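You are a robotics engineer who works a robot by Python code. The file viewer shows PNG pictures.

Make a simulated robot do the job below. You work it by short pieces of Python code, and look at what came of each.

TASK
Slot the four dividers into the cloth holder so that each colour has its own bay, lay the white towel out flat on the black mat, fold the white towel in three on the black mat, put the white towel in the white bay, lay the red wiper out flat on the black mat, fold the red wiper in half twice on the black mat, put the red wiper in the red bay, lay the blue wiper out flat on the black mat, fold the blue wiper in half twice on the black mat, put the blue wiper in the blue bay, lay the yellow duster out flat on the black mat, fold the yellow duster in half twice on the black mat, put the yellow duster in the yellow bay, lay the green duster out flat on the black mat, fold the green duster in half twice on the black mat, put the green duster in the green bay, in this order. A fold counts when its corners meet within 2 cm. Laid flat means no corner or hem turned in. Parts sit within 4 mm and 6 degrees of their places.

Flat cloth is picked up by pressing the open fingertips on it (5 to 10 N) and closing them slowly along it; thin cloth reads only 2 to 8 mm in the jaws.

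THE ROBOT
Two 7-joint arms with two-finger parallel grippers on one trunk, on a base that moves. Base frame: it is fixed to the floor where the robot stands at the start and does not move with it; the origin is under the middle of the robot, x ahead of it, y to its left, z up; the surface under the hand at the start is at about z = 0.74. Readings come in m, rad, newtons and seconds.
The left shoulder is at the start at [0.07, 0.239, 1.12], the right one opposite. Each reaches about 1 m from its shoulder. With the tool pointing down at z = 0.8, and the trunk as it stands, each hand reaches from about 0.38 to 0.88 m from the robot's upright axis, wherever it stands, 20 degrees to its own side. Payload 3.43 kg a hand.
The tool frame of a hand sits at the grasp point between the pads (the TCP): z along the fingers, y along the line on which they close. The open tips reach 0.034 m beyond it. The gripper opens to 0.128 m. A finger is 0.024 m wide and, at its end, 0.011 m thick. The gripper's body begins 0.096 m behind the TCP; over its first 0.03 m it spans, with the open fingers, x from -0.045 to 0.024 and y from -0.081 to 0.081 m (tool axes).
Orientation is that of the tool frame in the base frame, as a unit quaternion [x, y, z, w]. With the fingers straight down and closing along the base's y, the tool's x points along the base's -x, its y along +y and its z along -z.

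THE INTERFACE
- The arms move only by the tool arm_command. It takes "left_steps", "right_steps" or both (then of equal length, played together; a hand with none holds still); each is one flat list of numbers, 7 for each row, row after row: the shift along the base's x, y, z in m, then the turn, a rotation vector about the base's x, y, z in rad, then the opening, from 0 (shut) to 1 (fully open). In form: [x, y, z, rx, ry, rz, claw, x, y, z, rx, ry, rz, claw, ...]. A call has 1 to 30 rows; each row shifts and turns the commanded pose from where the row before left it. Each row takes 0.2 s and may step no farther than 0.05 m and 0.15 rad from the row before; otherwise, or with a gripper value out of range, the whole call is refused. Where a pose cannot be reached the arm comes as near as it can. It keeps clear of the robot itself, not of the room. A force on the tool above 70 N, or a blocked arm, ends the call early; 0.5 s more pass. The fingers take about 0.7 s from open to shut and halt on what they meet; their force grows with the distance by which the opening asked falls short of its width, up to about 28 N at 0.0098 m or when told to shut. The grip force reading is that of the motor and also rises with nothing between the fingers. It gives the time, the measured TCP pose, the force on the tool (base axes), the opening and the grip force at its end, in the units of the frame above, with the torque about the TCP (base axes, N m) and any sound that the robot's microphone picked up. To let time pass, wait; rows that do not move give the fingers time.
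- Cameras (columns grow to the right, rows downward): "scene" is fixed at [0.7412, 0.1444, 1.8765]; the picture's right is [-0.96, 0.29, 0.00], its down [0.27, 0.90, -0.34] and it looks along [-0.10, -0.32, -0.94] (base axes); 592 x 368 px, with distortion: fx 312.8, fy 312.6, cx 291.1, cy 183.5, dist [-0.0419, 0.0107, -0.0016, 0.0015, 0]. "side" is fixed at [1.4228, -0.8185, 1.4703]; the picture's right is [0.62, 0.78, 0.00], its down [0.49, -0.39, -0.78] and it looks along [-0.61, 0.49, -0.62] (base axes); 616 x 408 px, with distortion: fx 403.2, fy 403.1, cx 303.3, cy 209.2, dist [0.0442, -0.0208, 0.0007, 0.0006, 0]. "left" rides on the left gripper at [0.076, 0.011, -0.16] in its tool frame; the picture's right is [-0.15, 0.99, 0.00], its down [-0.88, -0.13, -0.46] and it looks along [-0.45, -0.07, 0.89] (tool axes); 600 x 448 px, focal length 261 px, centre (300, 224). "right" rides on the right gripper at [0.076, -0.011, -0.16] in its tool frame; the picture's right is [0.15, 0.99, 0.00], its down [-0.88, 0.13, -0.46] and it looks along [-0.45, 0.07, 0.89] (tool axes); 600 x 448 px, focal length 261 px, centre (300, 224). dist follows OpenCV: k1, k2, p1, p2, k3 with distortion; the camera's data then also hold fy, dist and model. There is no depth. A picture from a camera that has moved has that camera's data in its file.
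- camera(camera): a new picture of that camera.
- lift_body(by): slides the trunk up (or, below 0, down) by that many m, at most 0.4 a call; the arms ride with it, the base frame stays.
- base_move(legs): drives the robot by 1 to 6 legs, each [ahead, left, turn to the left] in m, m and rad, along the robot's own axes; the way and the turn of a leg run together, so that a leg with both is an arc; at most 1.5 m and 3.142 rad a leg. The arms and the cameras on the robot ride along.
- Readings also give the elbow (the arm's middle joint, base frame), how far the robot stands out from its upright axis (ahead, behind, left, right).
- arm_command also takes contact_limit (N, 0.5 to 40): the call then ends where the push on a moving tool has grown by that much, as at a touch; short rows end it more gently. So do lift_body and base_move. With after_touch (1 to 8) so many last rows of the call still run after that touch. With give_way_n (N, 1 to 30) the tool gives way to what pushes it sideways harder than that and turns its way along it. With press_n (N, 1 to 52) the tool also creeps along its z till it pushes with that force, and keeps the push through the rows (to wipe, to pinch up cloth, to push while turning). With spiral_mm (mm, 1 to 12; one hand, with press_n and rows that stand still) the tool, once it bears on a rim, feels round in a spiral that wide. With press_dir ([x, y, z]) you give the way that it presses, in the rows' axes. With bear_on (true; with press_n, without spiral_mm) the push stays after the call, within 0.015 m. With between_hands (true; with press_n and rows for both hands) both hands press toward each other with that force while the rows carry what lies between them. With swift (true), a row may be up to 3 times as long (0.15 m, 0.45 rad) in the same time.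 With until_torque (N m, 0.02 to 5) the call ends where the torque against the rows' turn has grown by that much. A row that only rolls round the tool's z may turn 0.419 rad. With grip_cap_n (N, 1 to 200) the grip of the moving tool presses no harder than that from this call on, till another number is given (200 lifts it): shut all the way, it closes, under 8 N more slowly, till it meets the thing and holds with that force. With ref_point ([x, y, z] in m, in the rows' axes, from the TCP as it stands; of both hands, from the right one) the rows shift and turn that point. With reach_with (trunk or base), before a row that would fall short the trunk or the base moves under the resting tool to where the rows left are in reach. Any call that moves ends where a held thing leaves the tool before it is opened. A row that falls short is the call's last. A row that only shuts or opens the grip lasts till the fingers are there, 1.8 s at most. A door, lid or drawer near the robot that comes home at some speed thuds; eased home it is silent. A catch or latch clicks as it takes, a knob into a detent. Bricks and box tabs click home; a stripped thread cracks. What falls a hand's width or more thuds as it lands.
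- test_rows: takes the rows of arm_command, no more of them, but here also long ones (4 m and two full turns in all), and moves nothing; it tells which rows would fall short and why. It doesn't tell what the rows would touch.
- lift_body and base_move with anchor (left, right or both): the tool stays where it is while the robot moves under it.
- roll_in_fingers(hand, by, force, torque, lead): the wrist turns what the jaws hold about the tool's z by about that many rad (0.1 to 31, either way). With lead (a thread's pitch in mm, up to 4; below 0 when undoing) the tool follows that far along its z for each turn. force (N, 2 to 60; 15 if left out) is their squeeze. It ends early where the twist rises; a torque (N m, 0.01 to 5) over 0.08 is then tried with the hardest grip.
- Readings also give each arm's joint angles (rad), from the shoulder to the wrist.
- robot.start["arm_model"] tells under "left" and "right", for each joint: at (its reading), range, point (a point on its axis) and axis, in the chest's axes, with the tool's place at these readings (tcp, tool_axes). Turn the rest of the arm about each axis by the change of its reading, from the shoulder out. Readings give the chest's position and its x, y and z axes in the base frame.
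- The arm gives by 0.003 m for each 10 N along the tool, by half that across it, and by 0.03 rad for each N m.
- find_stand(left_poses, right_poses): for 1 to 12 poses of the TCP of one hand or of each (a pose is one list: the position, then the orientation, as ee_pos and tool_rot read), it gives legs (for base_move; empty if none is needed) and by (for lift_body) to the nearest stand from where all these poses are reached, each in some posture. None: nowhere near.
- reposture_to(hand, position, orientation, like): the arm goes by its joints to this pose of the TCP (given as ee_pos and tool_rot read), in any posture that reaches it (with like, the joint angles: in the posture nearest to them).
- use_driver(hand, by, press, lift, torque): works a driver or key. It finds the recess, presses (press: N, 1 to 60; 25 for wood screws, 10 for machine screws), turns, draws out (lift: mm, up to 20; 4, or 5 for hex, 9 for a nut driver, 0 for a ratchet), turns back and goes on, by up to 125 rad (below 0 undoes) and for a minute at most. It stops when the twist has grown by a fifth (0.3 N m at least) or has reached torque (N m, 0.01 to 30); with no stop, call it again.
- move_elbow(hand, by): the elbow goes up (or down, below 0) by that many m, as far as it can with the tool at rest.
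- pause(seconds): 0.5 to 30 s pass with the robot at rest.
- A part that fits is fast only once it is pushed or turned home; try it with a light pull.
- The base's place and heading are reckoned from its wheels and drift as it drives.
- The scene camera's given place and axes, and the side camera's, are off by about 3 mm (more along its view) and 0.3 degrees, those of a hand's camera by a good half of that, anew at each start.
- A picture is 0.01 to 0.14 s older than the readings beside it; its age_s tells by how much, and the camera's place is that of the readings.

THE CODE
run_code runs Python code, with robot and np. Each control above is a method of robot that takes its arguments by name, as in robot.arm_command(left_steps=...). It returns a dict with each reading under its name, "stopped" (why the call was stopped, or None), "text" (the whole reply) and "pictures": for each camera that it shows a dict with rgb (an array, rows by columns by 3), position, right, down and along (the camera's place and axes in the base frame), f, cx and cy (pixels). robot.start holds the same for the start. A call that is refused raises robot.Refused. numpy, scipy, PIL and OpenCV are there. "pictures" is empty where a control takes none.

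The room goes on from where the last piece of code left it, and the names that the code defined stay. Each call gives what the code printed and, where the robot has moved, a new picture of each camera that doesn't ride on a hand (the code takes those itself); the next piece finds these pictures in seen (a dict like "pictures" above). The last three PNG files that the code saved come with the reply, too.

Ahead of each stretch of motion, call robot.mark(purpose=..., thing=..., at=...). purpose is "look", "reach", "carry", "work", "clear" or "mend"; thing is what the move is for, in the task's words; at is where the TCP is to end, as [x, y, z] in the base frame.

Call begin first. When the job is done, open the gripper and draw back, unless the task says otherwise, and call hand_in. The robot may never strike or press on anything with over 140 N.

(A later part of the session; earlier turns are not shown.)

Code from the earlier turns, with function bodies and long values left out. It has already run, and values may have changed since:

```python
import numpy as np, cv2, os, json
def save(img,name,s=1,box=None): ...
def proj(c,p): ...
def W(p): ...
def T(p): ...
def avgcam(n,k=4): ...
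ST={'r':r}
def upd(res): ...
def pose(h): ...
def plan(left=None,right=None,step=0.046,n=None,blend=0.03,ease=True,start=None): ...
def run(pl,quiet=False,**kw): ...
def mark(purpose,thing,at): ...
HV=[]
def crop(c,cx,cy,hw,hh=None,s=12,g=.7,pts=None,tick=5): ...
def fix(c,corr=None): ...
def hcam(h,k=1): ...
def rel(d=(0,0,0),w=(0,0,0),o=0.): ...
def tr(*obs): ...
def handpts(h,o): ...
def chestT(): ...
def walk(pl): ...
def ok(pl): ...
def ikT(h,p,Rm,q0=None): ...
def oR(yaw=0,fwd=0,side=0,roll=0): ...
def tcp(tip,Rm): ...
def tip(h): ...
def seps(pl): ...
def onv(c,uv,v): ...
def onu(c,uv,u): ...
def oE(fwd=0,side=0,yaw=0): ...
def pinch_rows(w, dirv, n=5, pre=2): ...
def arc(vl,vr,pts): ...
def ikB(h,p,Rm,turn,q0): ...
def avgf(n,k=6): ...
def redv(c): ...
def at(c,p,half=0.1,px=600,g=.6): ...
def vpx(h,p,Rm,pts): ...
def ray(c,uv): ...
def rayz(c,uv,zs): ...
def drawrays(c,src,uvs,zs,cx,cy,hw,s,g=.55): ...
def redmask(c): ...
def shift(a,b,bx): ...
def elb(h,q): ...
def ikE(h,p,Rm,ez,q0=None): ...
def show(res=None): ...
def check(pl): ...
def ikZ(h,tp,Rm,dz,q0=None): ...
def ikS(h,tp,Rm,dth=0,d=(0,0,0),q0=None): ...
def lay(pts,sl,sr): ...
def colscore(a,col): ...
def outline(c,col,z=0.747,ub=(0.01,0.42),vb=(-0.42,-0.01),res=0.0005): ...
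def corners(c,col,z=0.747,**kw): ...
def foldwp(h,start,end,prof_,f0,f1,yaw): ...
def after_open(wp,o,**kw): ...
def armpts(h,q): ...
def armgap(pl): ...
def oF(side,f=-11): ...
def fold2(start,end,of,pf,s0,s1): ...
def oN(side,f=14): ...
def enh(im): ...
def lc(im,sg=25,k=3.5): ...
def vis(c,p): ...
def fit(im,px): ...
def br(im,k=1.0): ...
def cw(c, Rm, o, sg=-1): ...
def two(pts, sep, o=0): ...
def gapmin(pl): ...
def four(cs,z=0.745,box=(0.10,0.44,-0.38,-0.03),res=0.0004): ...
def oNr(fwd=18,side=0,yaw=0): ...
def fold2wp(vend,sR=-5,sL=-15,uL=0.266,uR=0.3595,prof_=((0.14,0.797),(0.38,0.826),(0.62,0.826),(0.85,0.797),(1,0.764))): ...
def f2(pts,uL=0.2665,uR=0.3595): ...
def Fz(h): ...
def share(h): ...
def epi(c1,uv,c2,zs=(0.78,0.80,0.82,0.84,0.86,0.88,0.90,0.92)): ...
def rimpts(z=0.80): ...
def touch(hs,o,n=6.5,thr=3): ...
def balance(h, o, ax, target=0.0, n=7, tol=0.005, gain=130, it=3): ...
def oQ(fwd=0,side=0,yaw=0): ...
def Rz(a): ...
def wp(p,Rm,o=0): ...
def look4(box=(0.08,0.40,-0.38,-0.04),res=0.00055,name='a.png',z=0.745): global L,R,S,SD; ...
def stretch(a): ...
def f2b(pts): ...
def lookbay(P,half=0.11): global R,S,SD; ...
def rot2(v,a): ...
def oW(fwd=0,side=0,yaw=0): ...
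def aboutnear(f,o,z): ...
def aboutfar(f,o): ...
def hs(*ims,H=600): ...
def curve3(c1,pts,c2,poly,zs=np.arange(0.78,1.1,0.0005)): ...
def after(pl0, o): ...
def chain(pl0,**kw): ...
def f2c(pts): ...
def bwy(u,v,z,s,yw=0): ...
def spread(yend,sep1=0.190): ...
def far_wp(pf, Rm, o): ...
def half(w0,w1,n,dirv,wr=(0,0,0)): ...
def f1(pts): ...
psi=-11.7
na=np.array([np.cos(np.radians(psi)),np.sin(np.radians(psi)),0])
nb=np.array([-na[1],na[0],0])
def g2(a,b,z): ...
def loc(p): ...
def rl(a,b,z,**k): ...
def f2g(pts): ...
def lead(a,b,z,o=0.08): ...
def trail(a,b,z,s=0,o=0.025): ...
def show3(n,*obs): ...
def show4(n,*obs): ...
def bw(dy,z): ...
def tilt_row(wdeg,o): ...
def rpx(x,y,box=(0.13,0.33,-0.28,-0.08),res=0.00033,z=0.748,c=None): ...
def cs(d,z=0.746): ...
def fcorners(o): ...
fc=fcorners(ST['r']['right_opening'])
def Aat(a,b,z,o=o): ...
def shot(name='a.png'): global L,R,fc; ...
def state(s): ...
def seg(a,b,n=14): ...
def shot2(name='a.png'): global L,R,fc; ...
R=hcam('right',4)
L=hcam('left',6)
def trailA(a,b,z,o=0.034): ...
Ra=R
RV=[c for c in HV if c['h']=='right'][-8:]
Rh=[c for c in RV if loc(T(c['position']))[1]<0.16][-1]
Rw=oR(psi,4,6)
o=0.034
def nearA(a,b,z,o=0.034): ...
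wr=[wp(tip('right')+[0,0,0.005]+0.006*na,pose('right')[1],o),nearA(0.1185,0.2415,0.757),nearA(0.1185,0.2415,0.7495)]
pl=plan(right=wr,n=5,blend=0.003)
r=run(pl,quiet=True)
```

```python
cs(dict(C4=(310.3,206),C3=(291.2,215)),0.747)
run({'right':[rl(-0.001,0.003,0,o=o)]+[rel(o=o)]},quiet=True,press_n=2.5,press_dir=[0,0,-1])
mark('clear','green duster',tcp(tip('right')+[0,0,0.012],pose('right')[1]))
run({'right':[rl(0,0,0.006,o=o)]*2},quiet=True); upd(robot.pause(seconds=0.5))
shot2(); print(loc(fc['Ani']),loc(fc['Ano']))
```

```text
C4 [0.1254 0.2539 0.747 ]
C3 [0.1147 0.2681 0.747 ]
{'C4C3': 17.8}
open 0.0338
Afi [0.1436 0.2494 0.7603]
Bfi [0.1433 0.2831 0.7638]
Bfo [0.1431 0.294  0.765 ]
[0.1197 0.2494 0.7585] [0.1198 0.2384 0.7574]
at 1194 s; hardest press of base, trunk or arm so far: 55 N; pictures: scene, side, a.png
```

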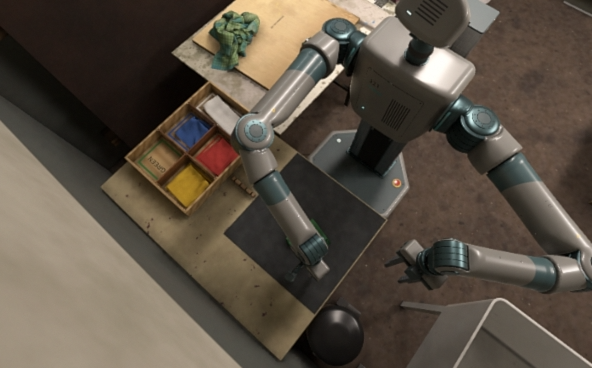

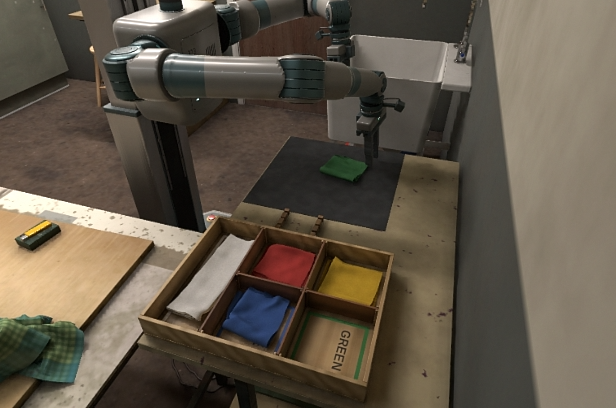

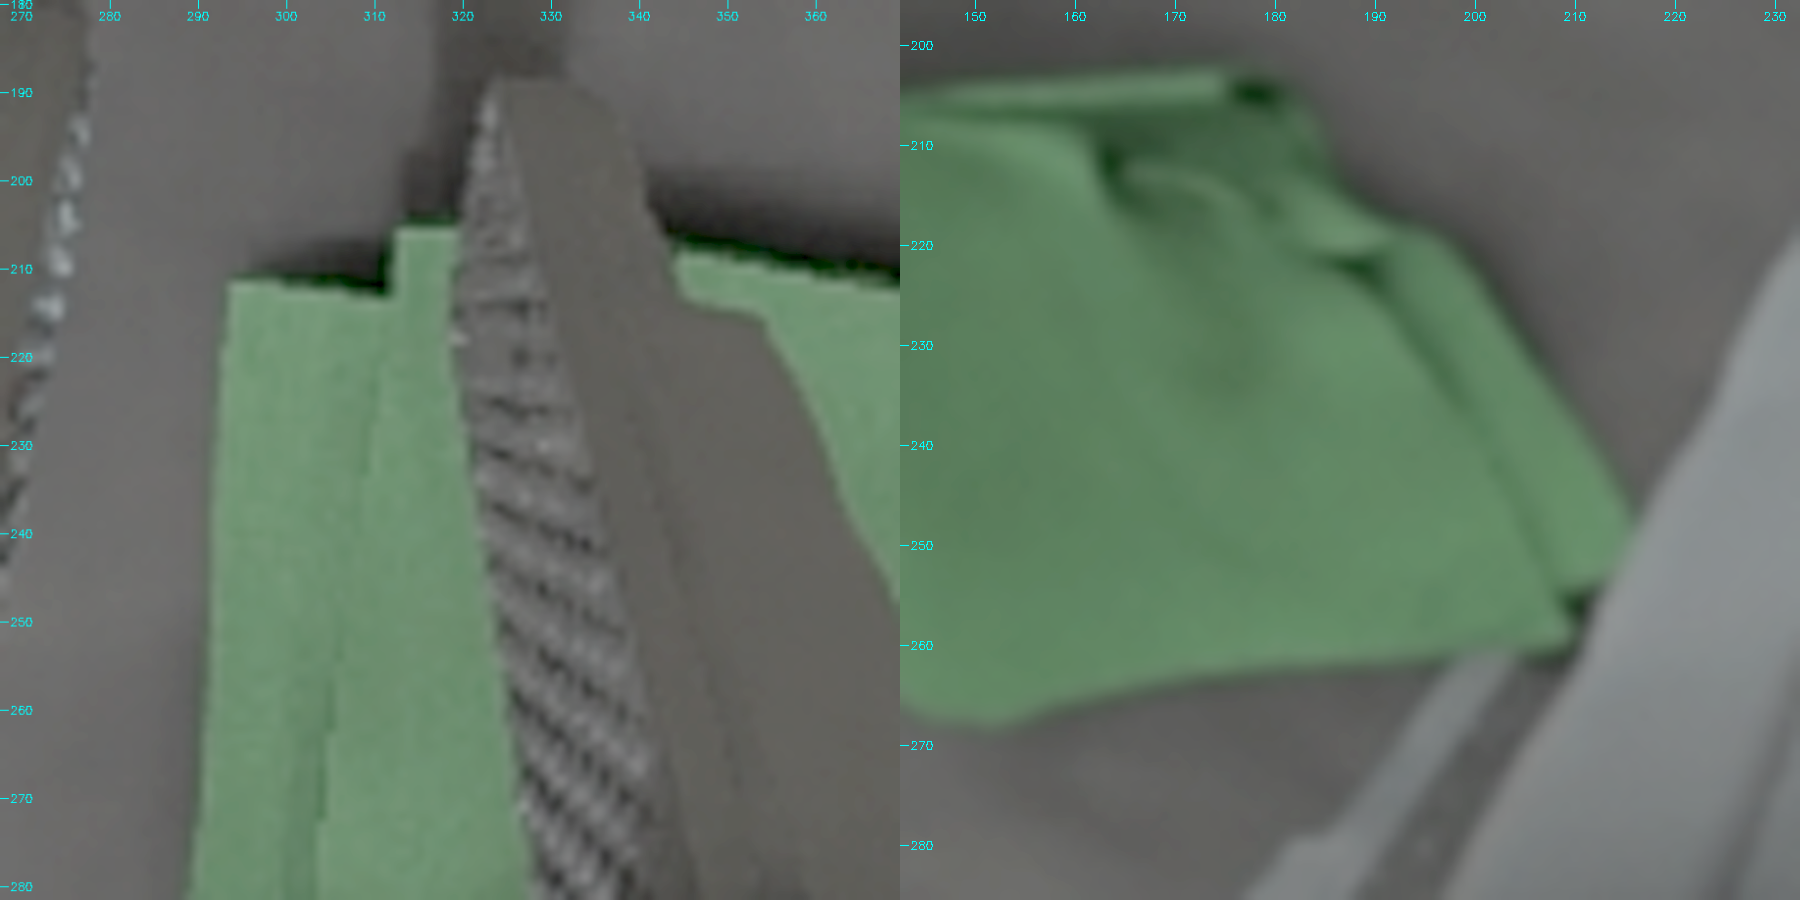

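```python
c4=show3('C4',(R,(312.3,205.2)),(L,(210,260)))
for z in (0.7455,0.751): cs(dict(C4=(312.3,205.2),C3=(293.3,211.3)),z)
print(proj(fix(R),W(g2(0.118,0.2505,0.7445))))
save(hs(crop(R,308,210,16,s=26,g=0.4),crop(L,207,255,14,s=28,g=0.4),H=700),'a.png')
```

```text
C4 [ 0.3155 -0.1183  0.7496] [0.1236 0.2561 0.7496] [0.44, 0.23]
C4 [0.1221 0.2557 0.7455]
C3 [0.1134 0.271  0.7455]
{'C4C3': 17.6}
C4 [0.1239 0.2558 0.751 ]
C3 [0.1155 0.2707 0.751 ]
{'C4C3': 17.1}
[317.3871 210.3057]
at 1194 s; hardest press of base, trunk or arm so far: 55 N; pictures: a.png
```

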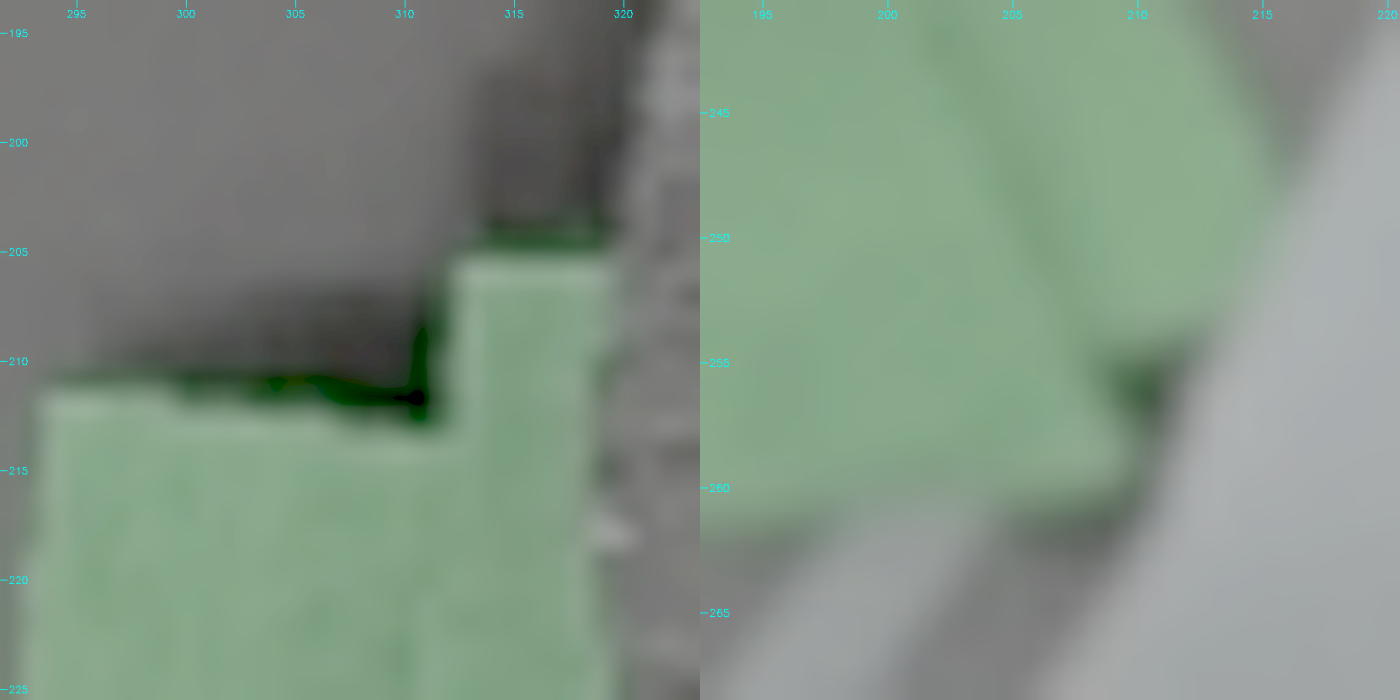

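```python
yw=33; th=np.radians(yw); e=-np.sin(th)*na+np.cos(th)*nb; t_=np.cos(th)*na+np.sin(th)*nb
Rq=oR(psi+yw,4,-1.8); o=0.0265
def Aat(a,b,z,o=o): return wp(g2(a,b,z+0.0004)+0.012*t_+e*o/2,Rq,o)
wr=[Aat(0.1185,0.2425,0.7565),Aat(0.1185,0.2425,0.7500)]
pl=plan(right=wr,n=6,blend=0.002); print(ok(pl))
mark('work','green duster',wr[-1][0])
r=run(pl,quiet=True); print(r['stopped'],share('right')['F'])
def shot3(name='a.png'):
    global R,L,fc
    R=hcam('right',4); L=hcam('left',4)
    fc=fcorners(ST['r']['right_opening']); print('open',ST['r']['right_opening'])
    for k in ('Ani','Bni'): print(k,loc(fc[k]))
    save(hs(crop(R,298,208,30,s=15,g=0.5),at(L,g2(0.08,0.235,0.75),0.07,900),H=900),name)
shot3()
```

```text
hands apart (0.113, 5) max u {'left': 0.209, 'right': 0.413} body z {'left': 0.998, 'right': 0.874} finger z {'left': 0.876, 'right': 0.749}
 | right elbow z>=1.13 margin (0.33, 2) q [ 1.65 -0.07 -1.95  1.3  -1.47  1.21  0.98]
rows 6 | every row is in reach
True
None [-0.   0.4 -1. ]
open 0.0275
Ani [0.1189 0.2432 0.7487]
Bni [0.104  0.2663 0.748 ]
at 1196 s; hardest press of base, trunk or arm so far: 55 N; pictures: scene, side, a.png
```

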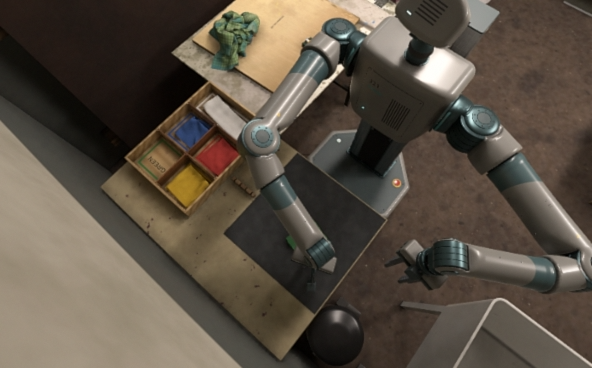

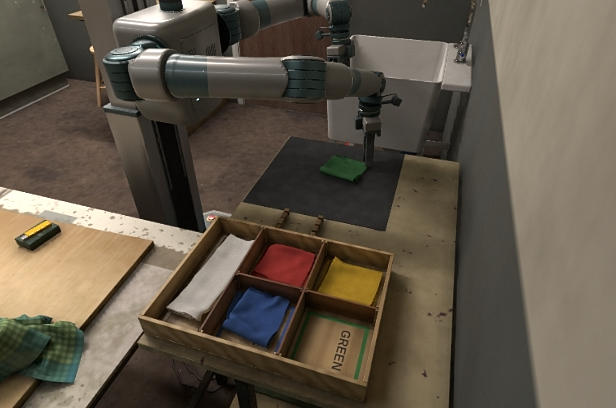

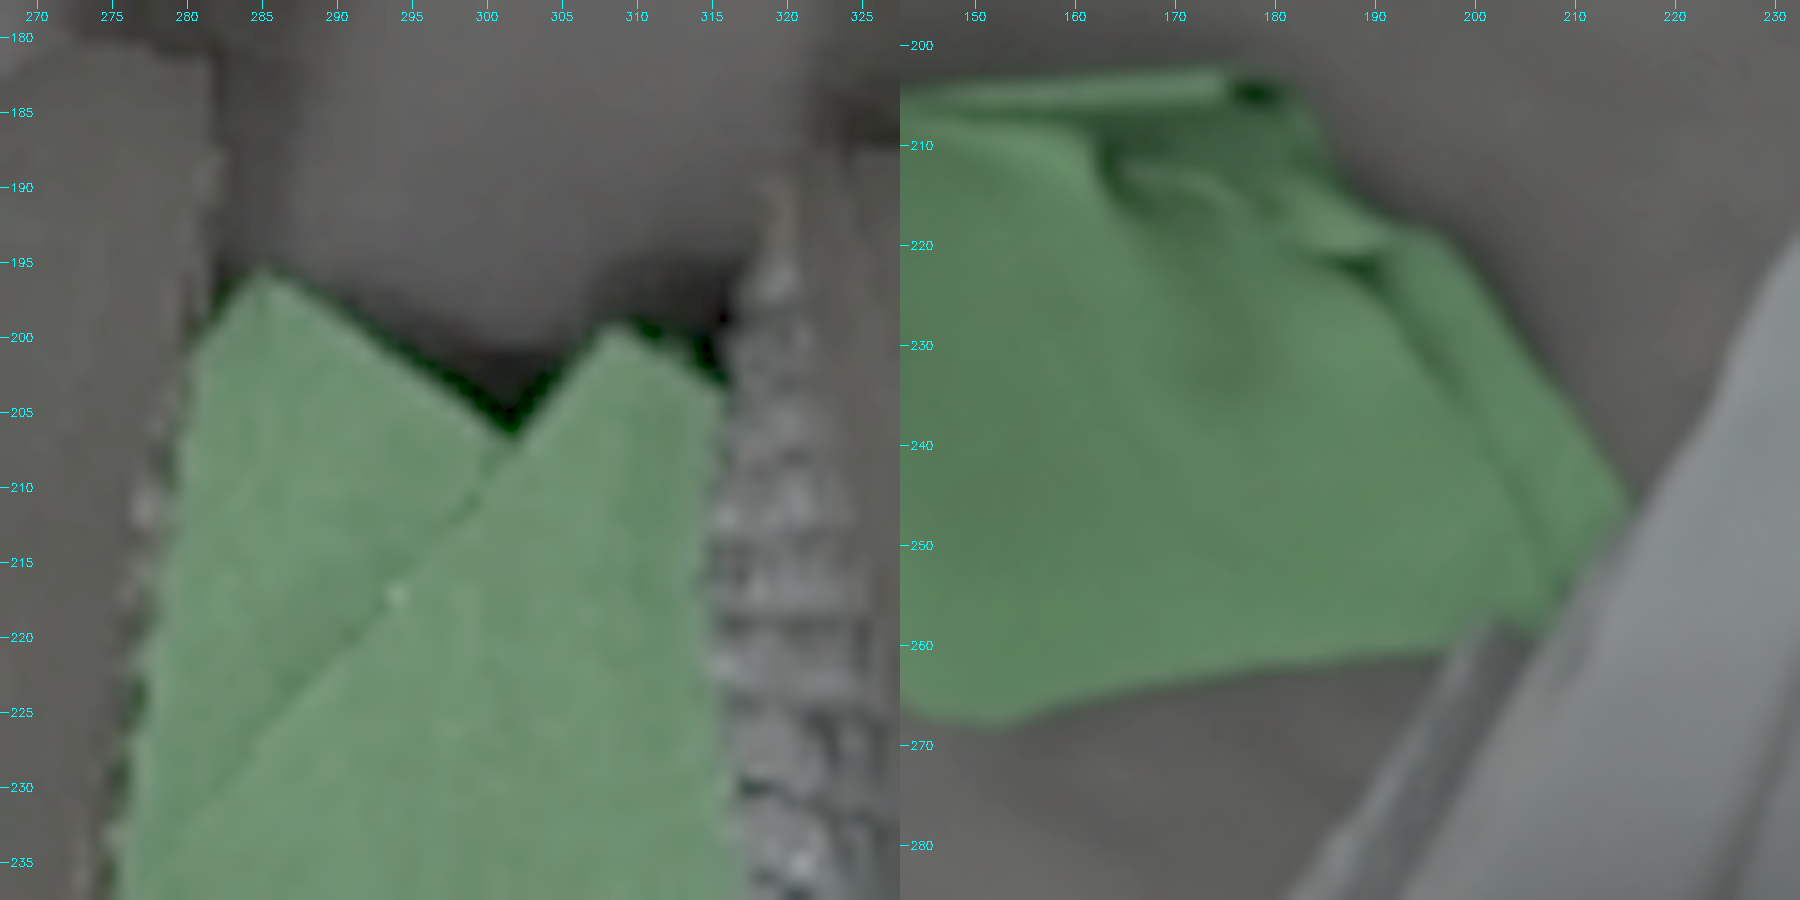

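```python
run({'right':[rl(0.0012,-0.0022,-0.0015,o=o)]},quiet=True)
touch(['right'],o,n=5,thr=3)
s_=share('right')
if abs(s_['dv']-0.0)>0.011:
    run({'right':[tilt_row(t_*1.0*np.sign(s_['dv']),o)]+[rel(o=o)]*2},quiet=True,press_n=5,press_dir=[0,0,-1]); print(share('right'))
shot3()
```

```text
right {'F': array([-1.4, -0.3,  5.4]), 'du': np.float64(0.0037), 'dv': np.float64(-0.0188)} [ 0.314  -0.1147  0.7452]
{'F': array([-0.1,  0.4,  4.7]), 'du': np.float64(-0.0056), 'dv': np.float64(-0.0229)}
open 0.0269
Ani [0.1187 0.2421 0.7451]
Bni [0.1041 0.2647 0.7437]
at 1199 s; hardest press of base, trunk or arm so far: 55 N; pictures: scene, side, a.png
```

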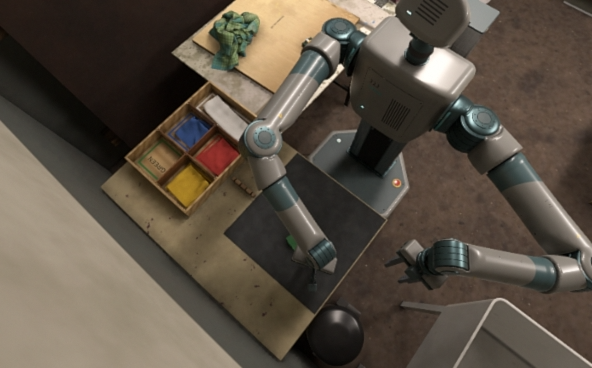

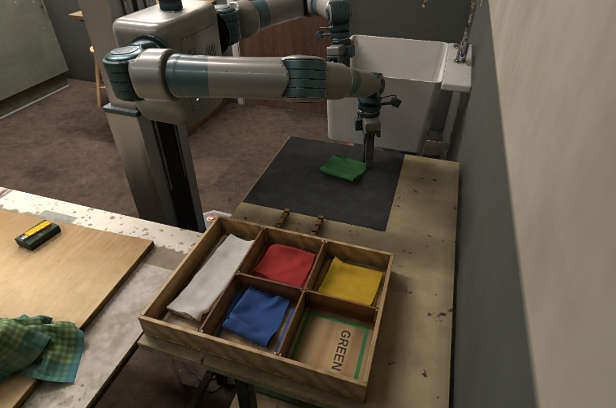

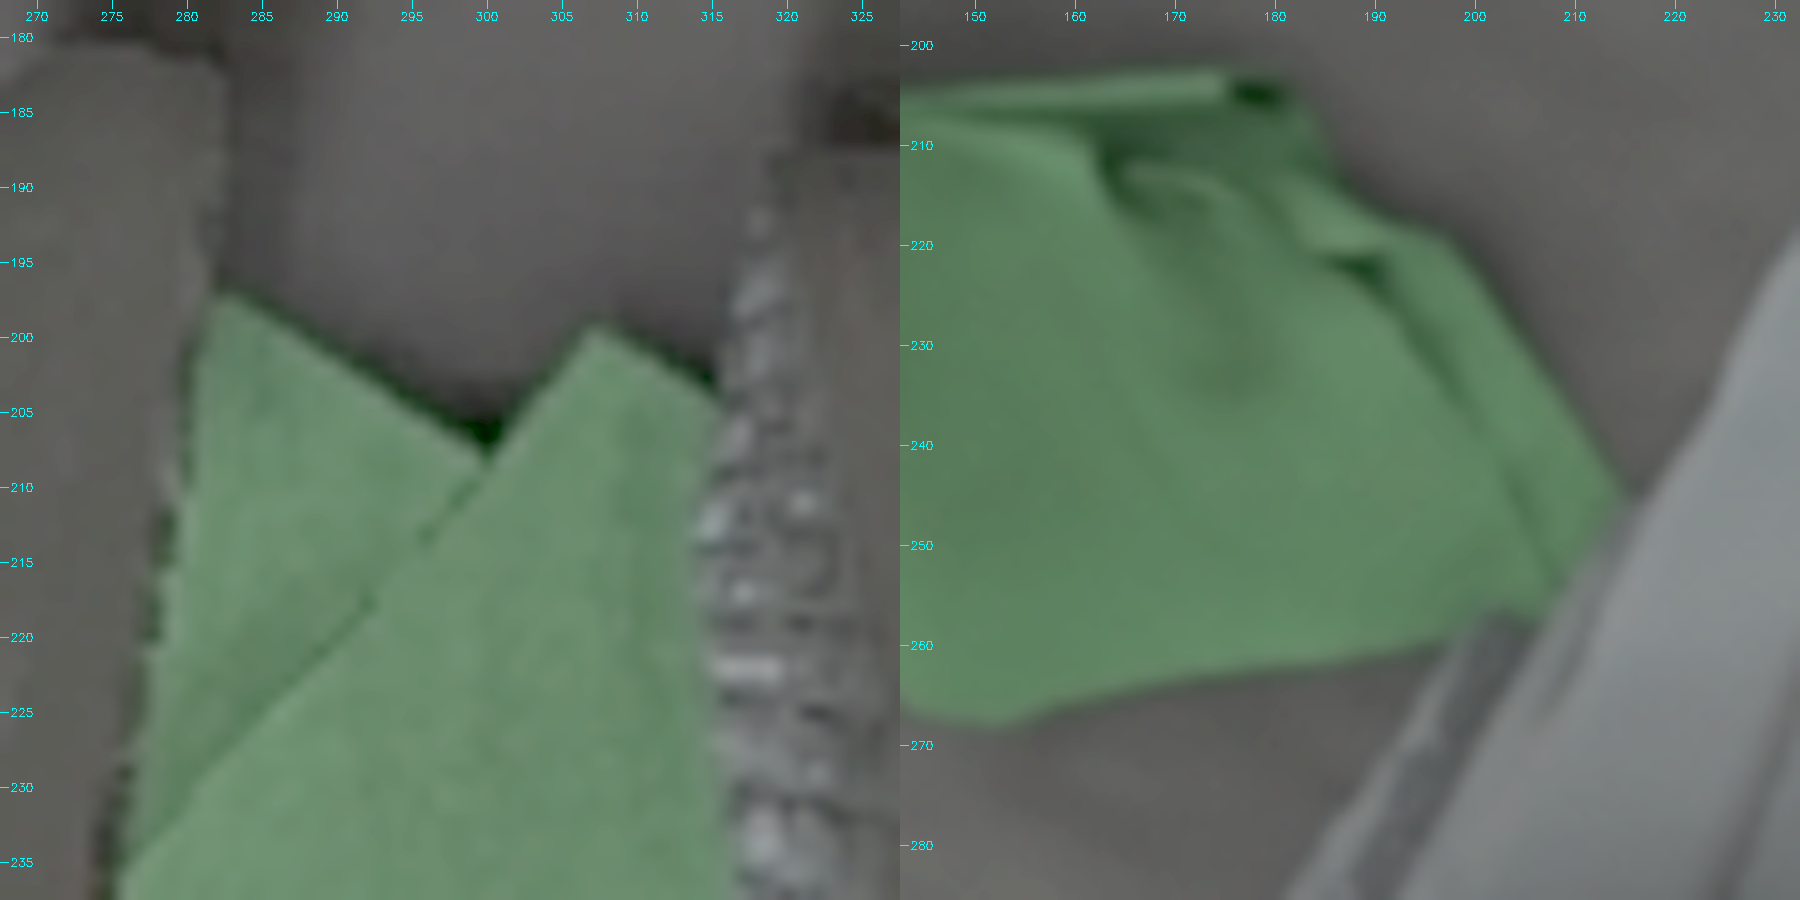

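```python
for i in range(2):
    run({'right':[tilt_row(-t_*1.3,o)]+[rel(o=o)]*2},quiet=True,press_n=5,press_dir=[0,0,-1]); s_=share('right'); print(s_)
    if s_['dv']>-0.011: break
fc=fcorners(ST['r']['right_opening'])
for k in ('Ani','Bni','Bno'): print(k,loc(fc[k]))
```

```text
{'F': array([0.9, 1.1, 5.2]), 'du': np.float64(-0.0103), 'dv': np.float64(-0.0003)}
Ani [0.1187 0.242  0.7452]
Bni [0.1041 0.2645 0.7434]
Bno [0.0981 0.2737 0.7426]
at 1200 s; hardest press of base, trunk or arm so far: 55 N; pictures: scene, side
```

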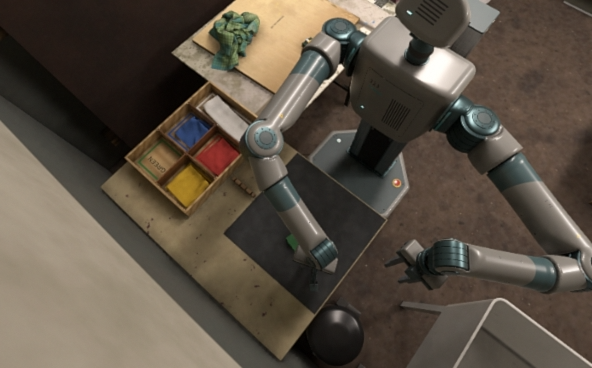

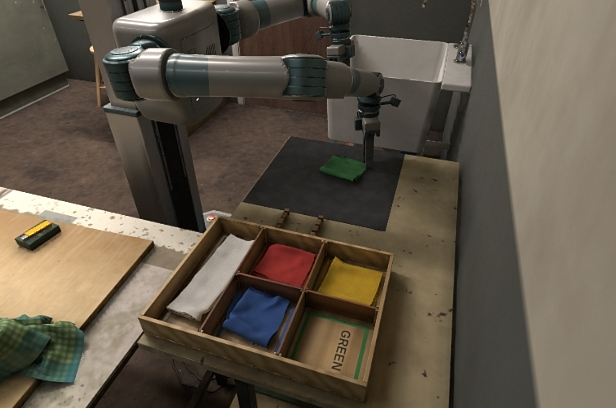

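```python
A0,B0=np.array([0.1187,0.242]),np.array([0.1041,0.2645]); A1,B1=np.array([0.1185,0.2395]),np.array([0.1095,0.2490])
def stroke(s0,s1,n,tl=0):
    ss=np.linspace(s0,s1,n+1); rows=[]
    for a,b in zip(ss[:-1],ss[1:]):
        c0,y0,_=state(a); c1,y1,oo=state(b); d=c1-c0
        rows.append(list(np.array(rl(d[0],d[1],0,w=(0,0,np.degrees(y1-y0)),o=oo+0.001))+np.array(tilt_row(t_*tl/n,0))))
    return rows+[rel(o=oo+0.001)]*2
run({'right':stroke(0,0.55,2,-0.9)},quiet=True,press_n=5,press_dir=[0,0,-1]); print(share('right'))
shot3()
```

```text
{'F': array([0.8, 2.1, 5.5]), 'du': np.float64(-0.0183), 'dv': np.float64(-0.0004)}
open 0.0184
Ani [0.1184 0.2426 0.7454]
Bni [0.1074 0.2572 0.7439]
at 1201 s; hardest press of base, trunk or arm so far: 55 N; pictures: scene, side, a.png
```

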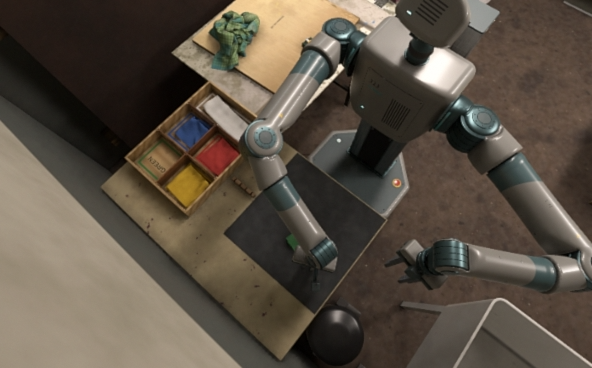

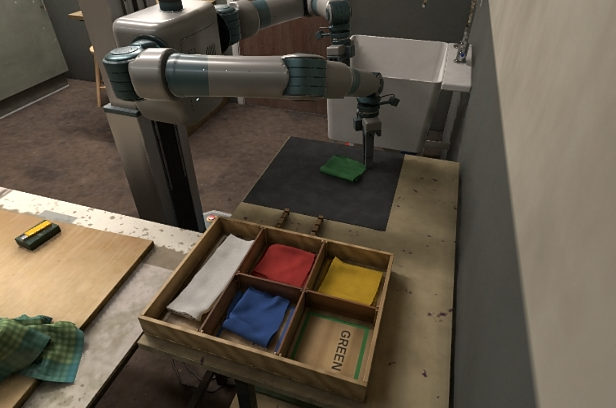

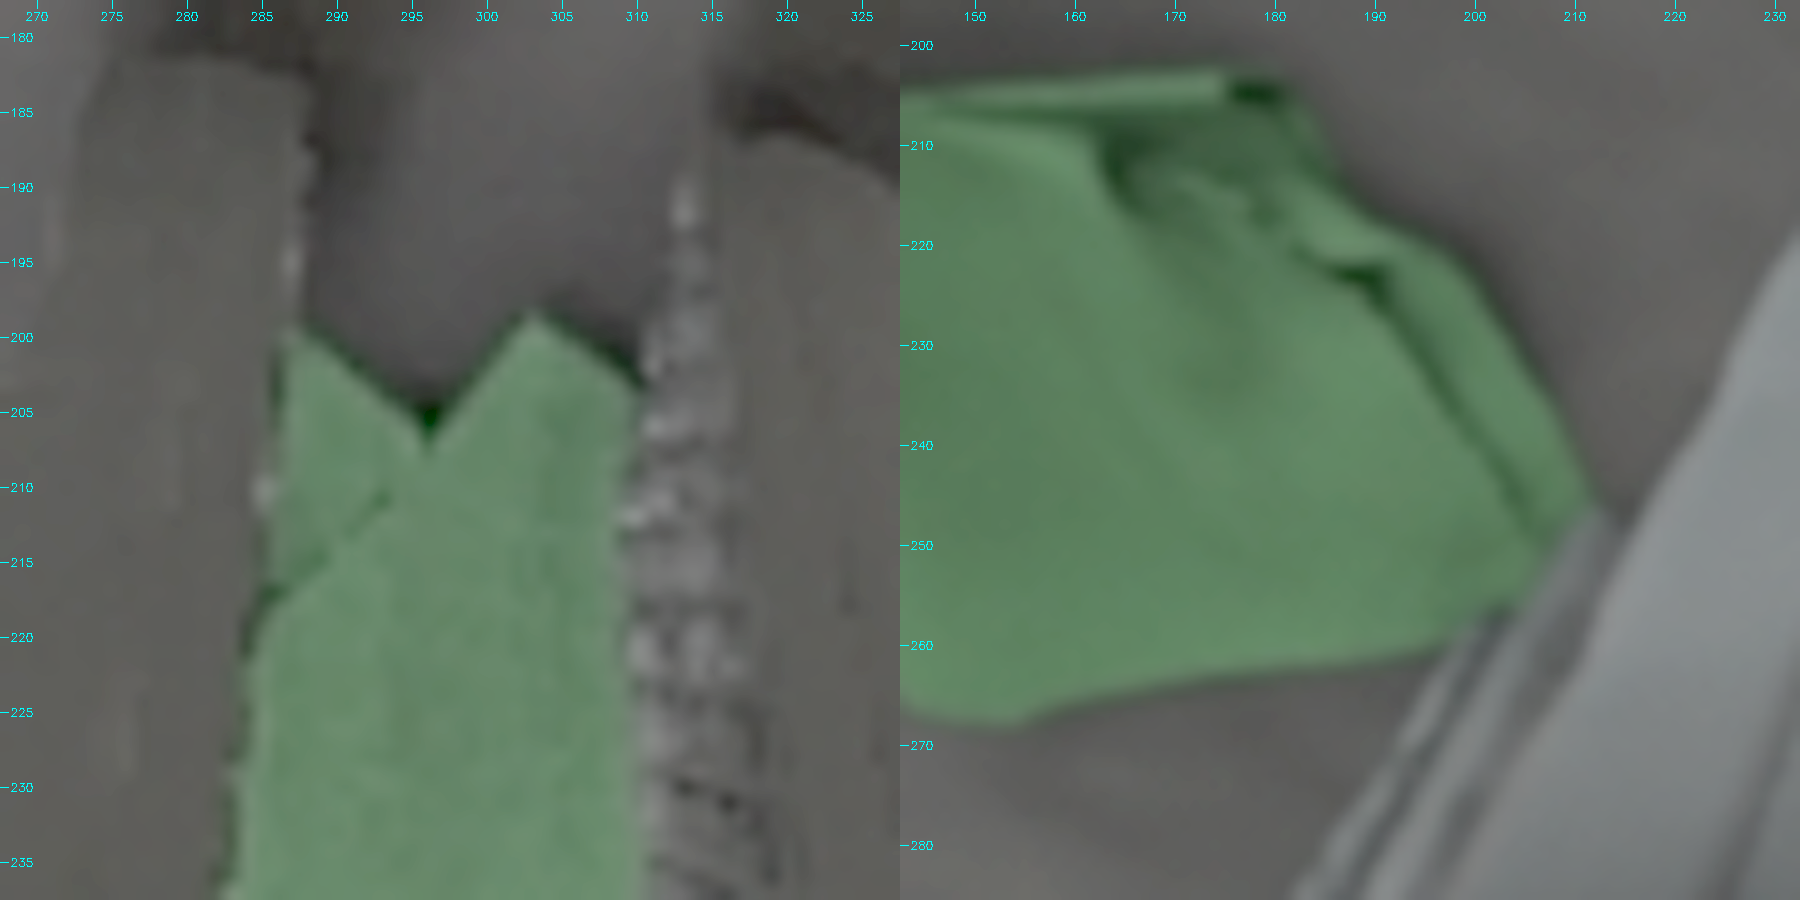

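```python
rows=stroke(0.55,1,2,0)[:2]; o1=rows[-1][6]*0.128
rows+= [rl(0,-0.002,0,o=o1)]*2+[rel(o=o1)]
run({'right':rows},quiet=True,press_n=5,press_dir=[0,0,-1]); print(share('right'))
shot3('c.png')
wr=[wp(tip('right')+[0,0,0.016],pose('right')[1],o1+0.002),wp(g2(0.10,0.225,0.780),oR(psi+25,2,1),0.022),wp(g2(0.066,0.160,0.790),oR(psi,0,6),0.034)]
pl=plan(right=wr,n=9,blend=0.01); print(ok(pl))
mark('clear','green duster',wr[-1][0])
r=run(pl,quiet=True); upd(robot.pause(seconds=0.7))
look4((0.13,0.33,-0.28,-0.08),0.00033,'a.png',0.748); R=hcam('right',4); L=hcam('left',6)
P=g2(0.07,0.225,0.75)
save(hs(at(L,P,0.075,px=900),at(R,P,0.07,px=900,g=0.5),H=900),'b.png')
```

```text
{'F': array([1.5, 3.1, 5.1]), 'du': np.float64(-0.0147), 'dv': np.float64(-0.0069)}
open 0.0143
Ani [0.1192 0.2369 0.7455]
Bni [0.1093 0.2472 0.7444]
hands apart (0.117, 3) max u {'left': 0.209, 'right': 0.387} body z {'left': 0.998, 'right': 0.866} finger z {'left': 0.876, 'right': 0.743}
 | right elbow z>=1.13 margin (0.34, 2) q [ 1.75  0.23 -1.94  1.78 -1.48  1.11  1.7 ]
rows 9 | every row is in reach
True
at 1205 s; hardest press of base, trunk or arm so far: 55 N; pictures: scene, side, c.png, a.png, b.png
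```

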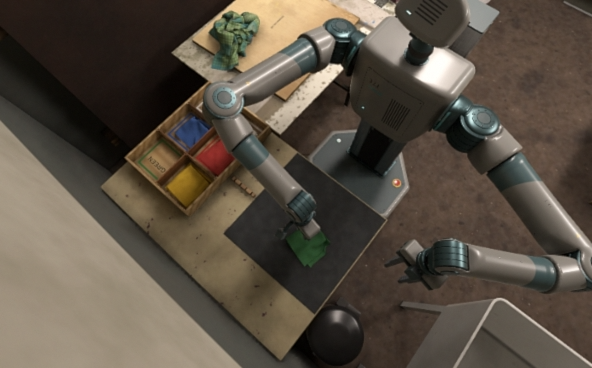

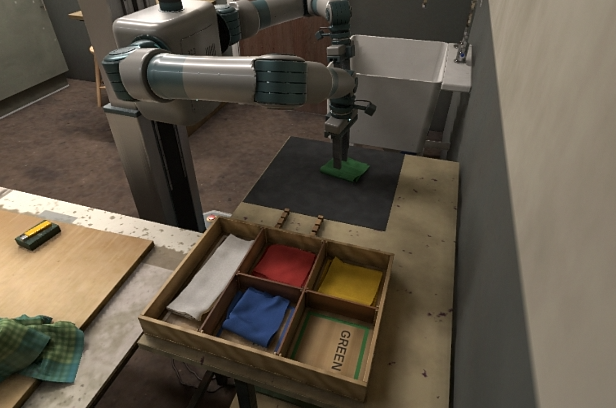

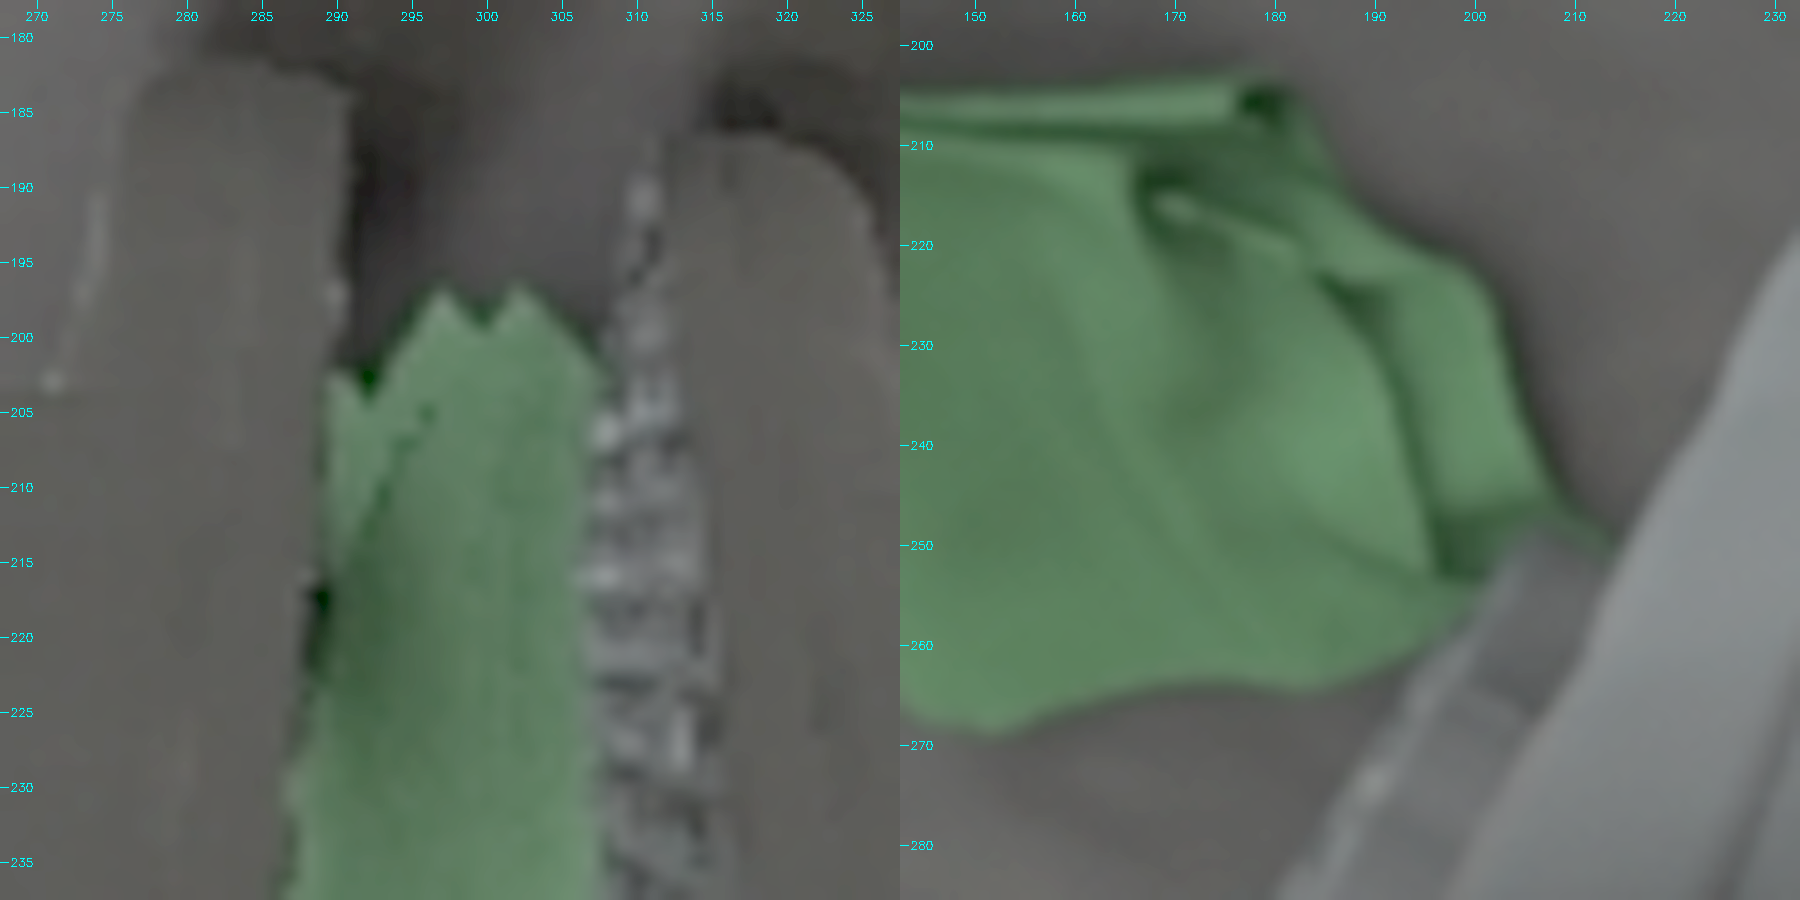

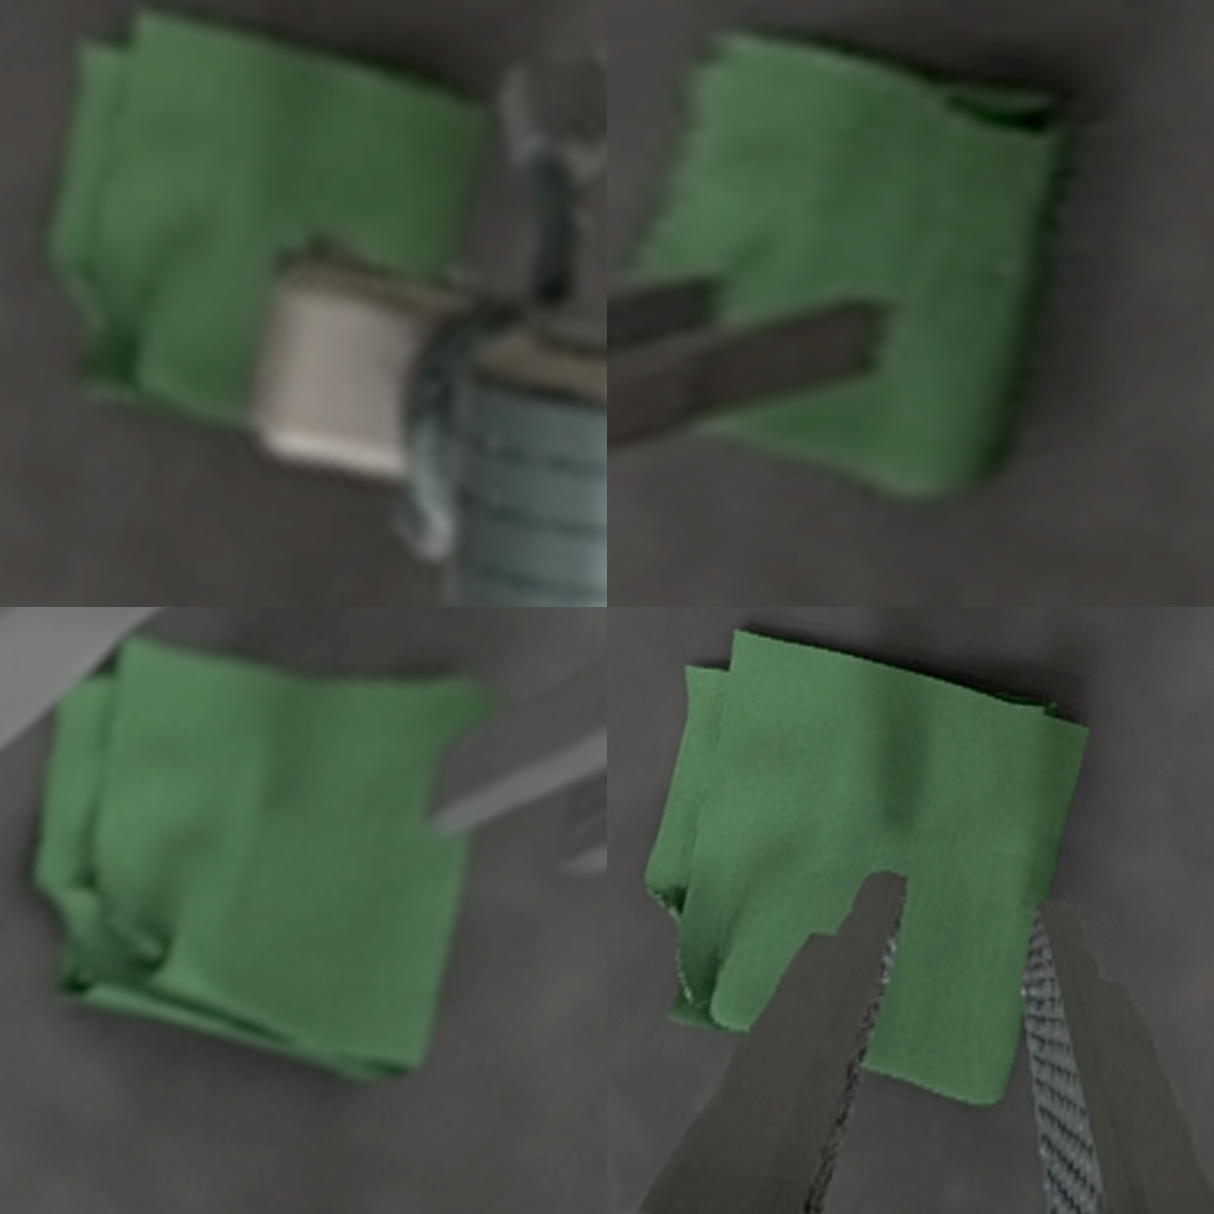

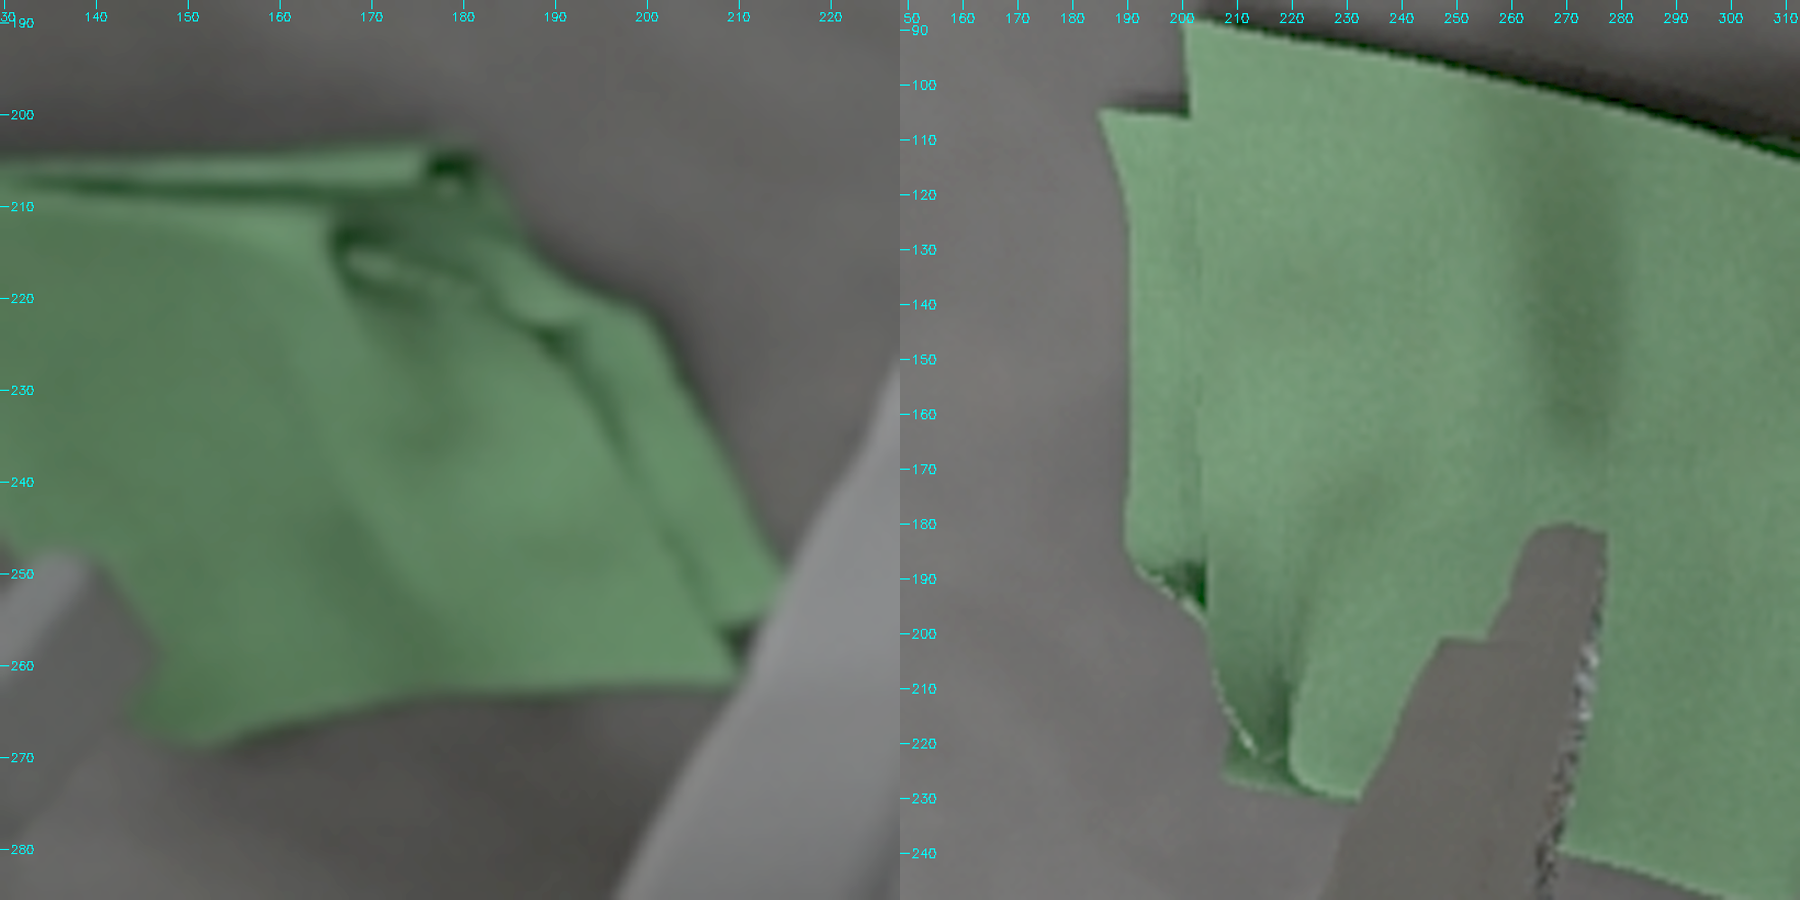

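```python
S=avgcam('scene',12); SD=avgcam('side',12); R=hcam('right',6); L=hcam('left',8)
P=g2(0.118,0.255,0.748)
save(np.vstack([hs(stretch(crop(L,207,255,14,s=28)),stretch(crop(R,197,103,22,s=18)),H=700),hs(stretch(crop(S,*proj(fix(S),W(P)),9,s=44)),stretch(crop(SD,*proj(fix(SD),W(P)),10,s=40)),H=700)]),'a.png')
for z in (0.745,0.750,0.755): cs(dict(C4=(200.3,88),C3=(184.7,104.3),K3=(190,122),K=(189.7,186)),z)
save(hs(at(SD,g2(0.06,0.2,0.755),0.085,900),at(L,g2(0.06,0.2,0.75),0.09,900),H=800),'b.png')
```

```text
C4 [0.131  0.2549 0.745 ]
C3 [0.1164 0.269  0.745 ]
K3 [0.1026 0.265  0.745 ]
K [0.0421 0.2679 0.745 ]
{'C4C3': 20.3, 'C4K3': 30.1, 'C4K': 89.8, 'C3K3': 14.4, 'C3K': 74.3, 'K3K': 60.6}
C4 [0.1313 0.2527 0.75  ]
C3 [0.1169 0.2665 0.75  ]
K3 [0.1034 0.2626 0.75  ]
K [0.0442 0.2655 0.75  ]
{'C4C3': 19.9, 'C4K3': 29.6, 'C4K': 88.0, 'C3K3': 14.1, 'C3K': 72.7, 'K3K': 59.3}
C4 [0.1315 0.2505 0.755 ]
C3 [0.1175 0.264  0.755 ]
K3 [0.1043 0.2601 0.755 ]
K [0.0463 0.263  0.755 ]
{'C4C3': 19.4, 'C4K3': 28.8, 'C4K': 86.1, 'C3K3': 13.8, 'C3K': 71.2, 'K3K': 58.1}
at 1205 s; hardest press of base, trunk or arm so far: 55 N; pictures: a.png, b.png
```

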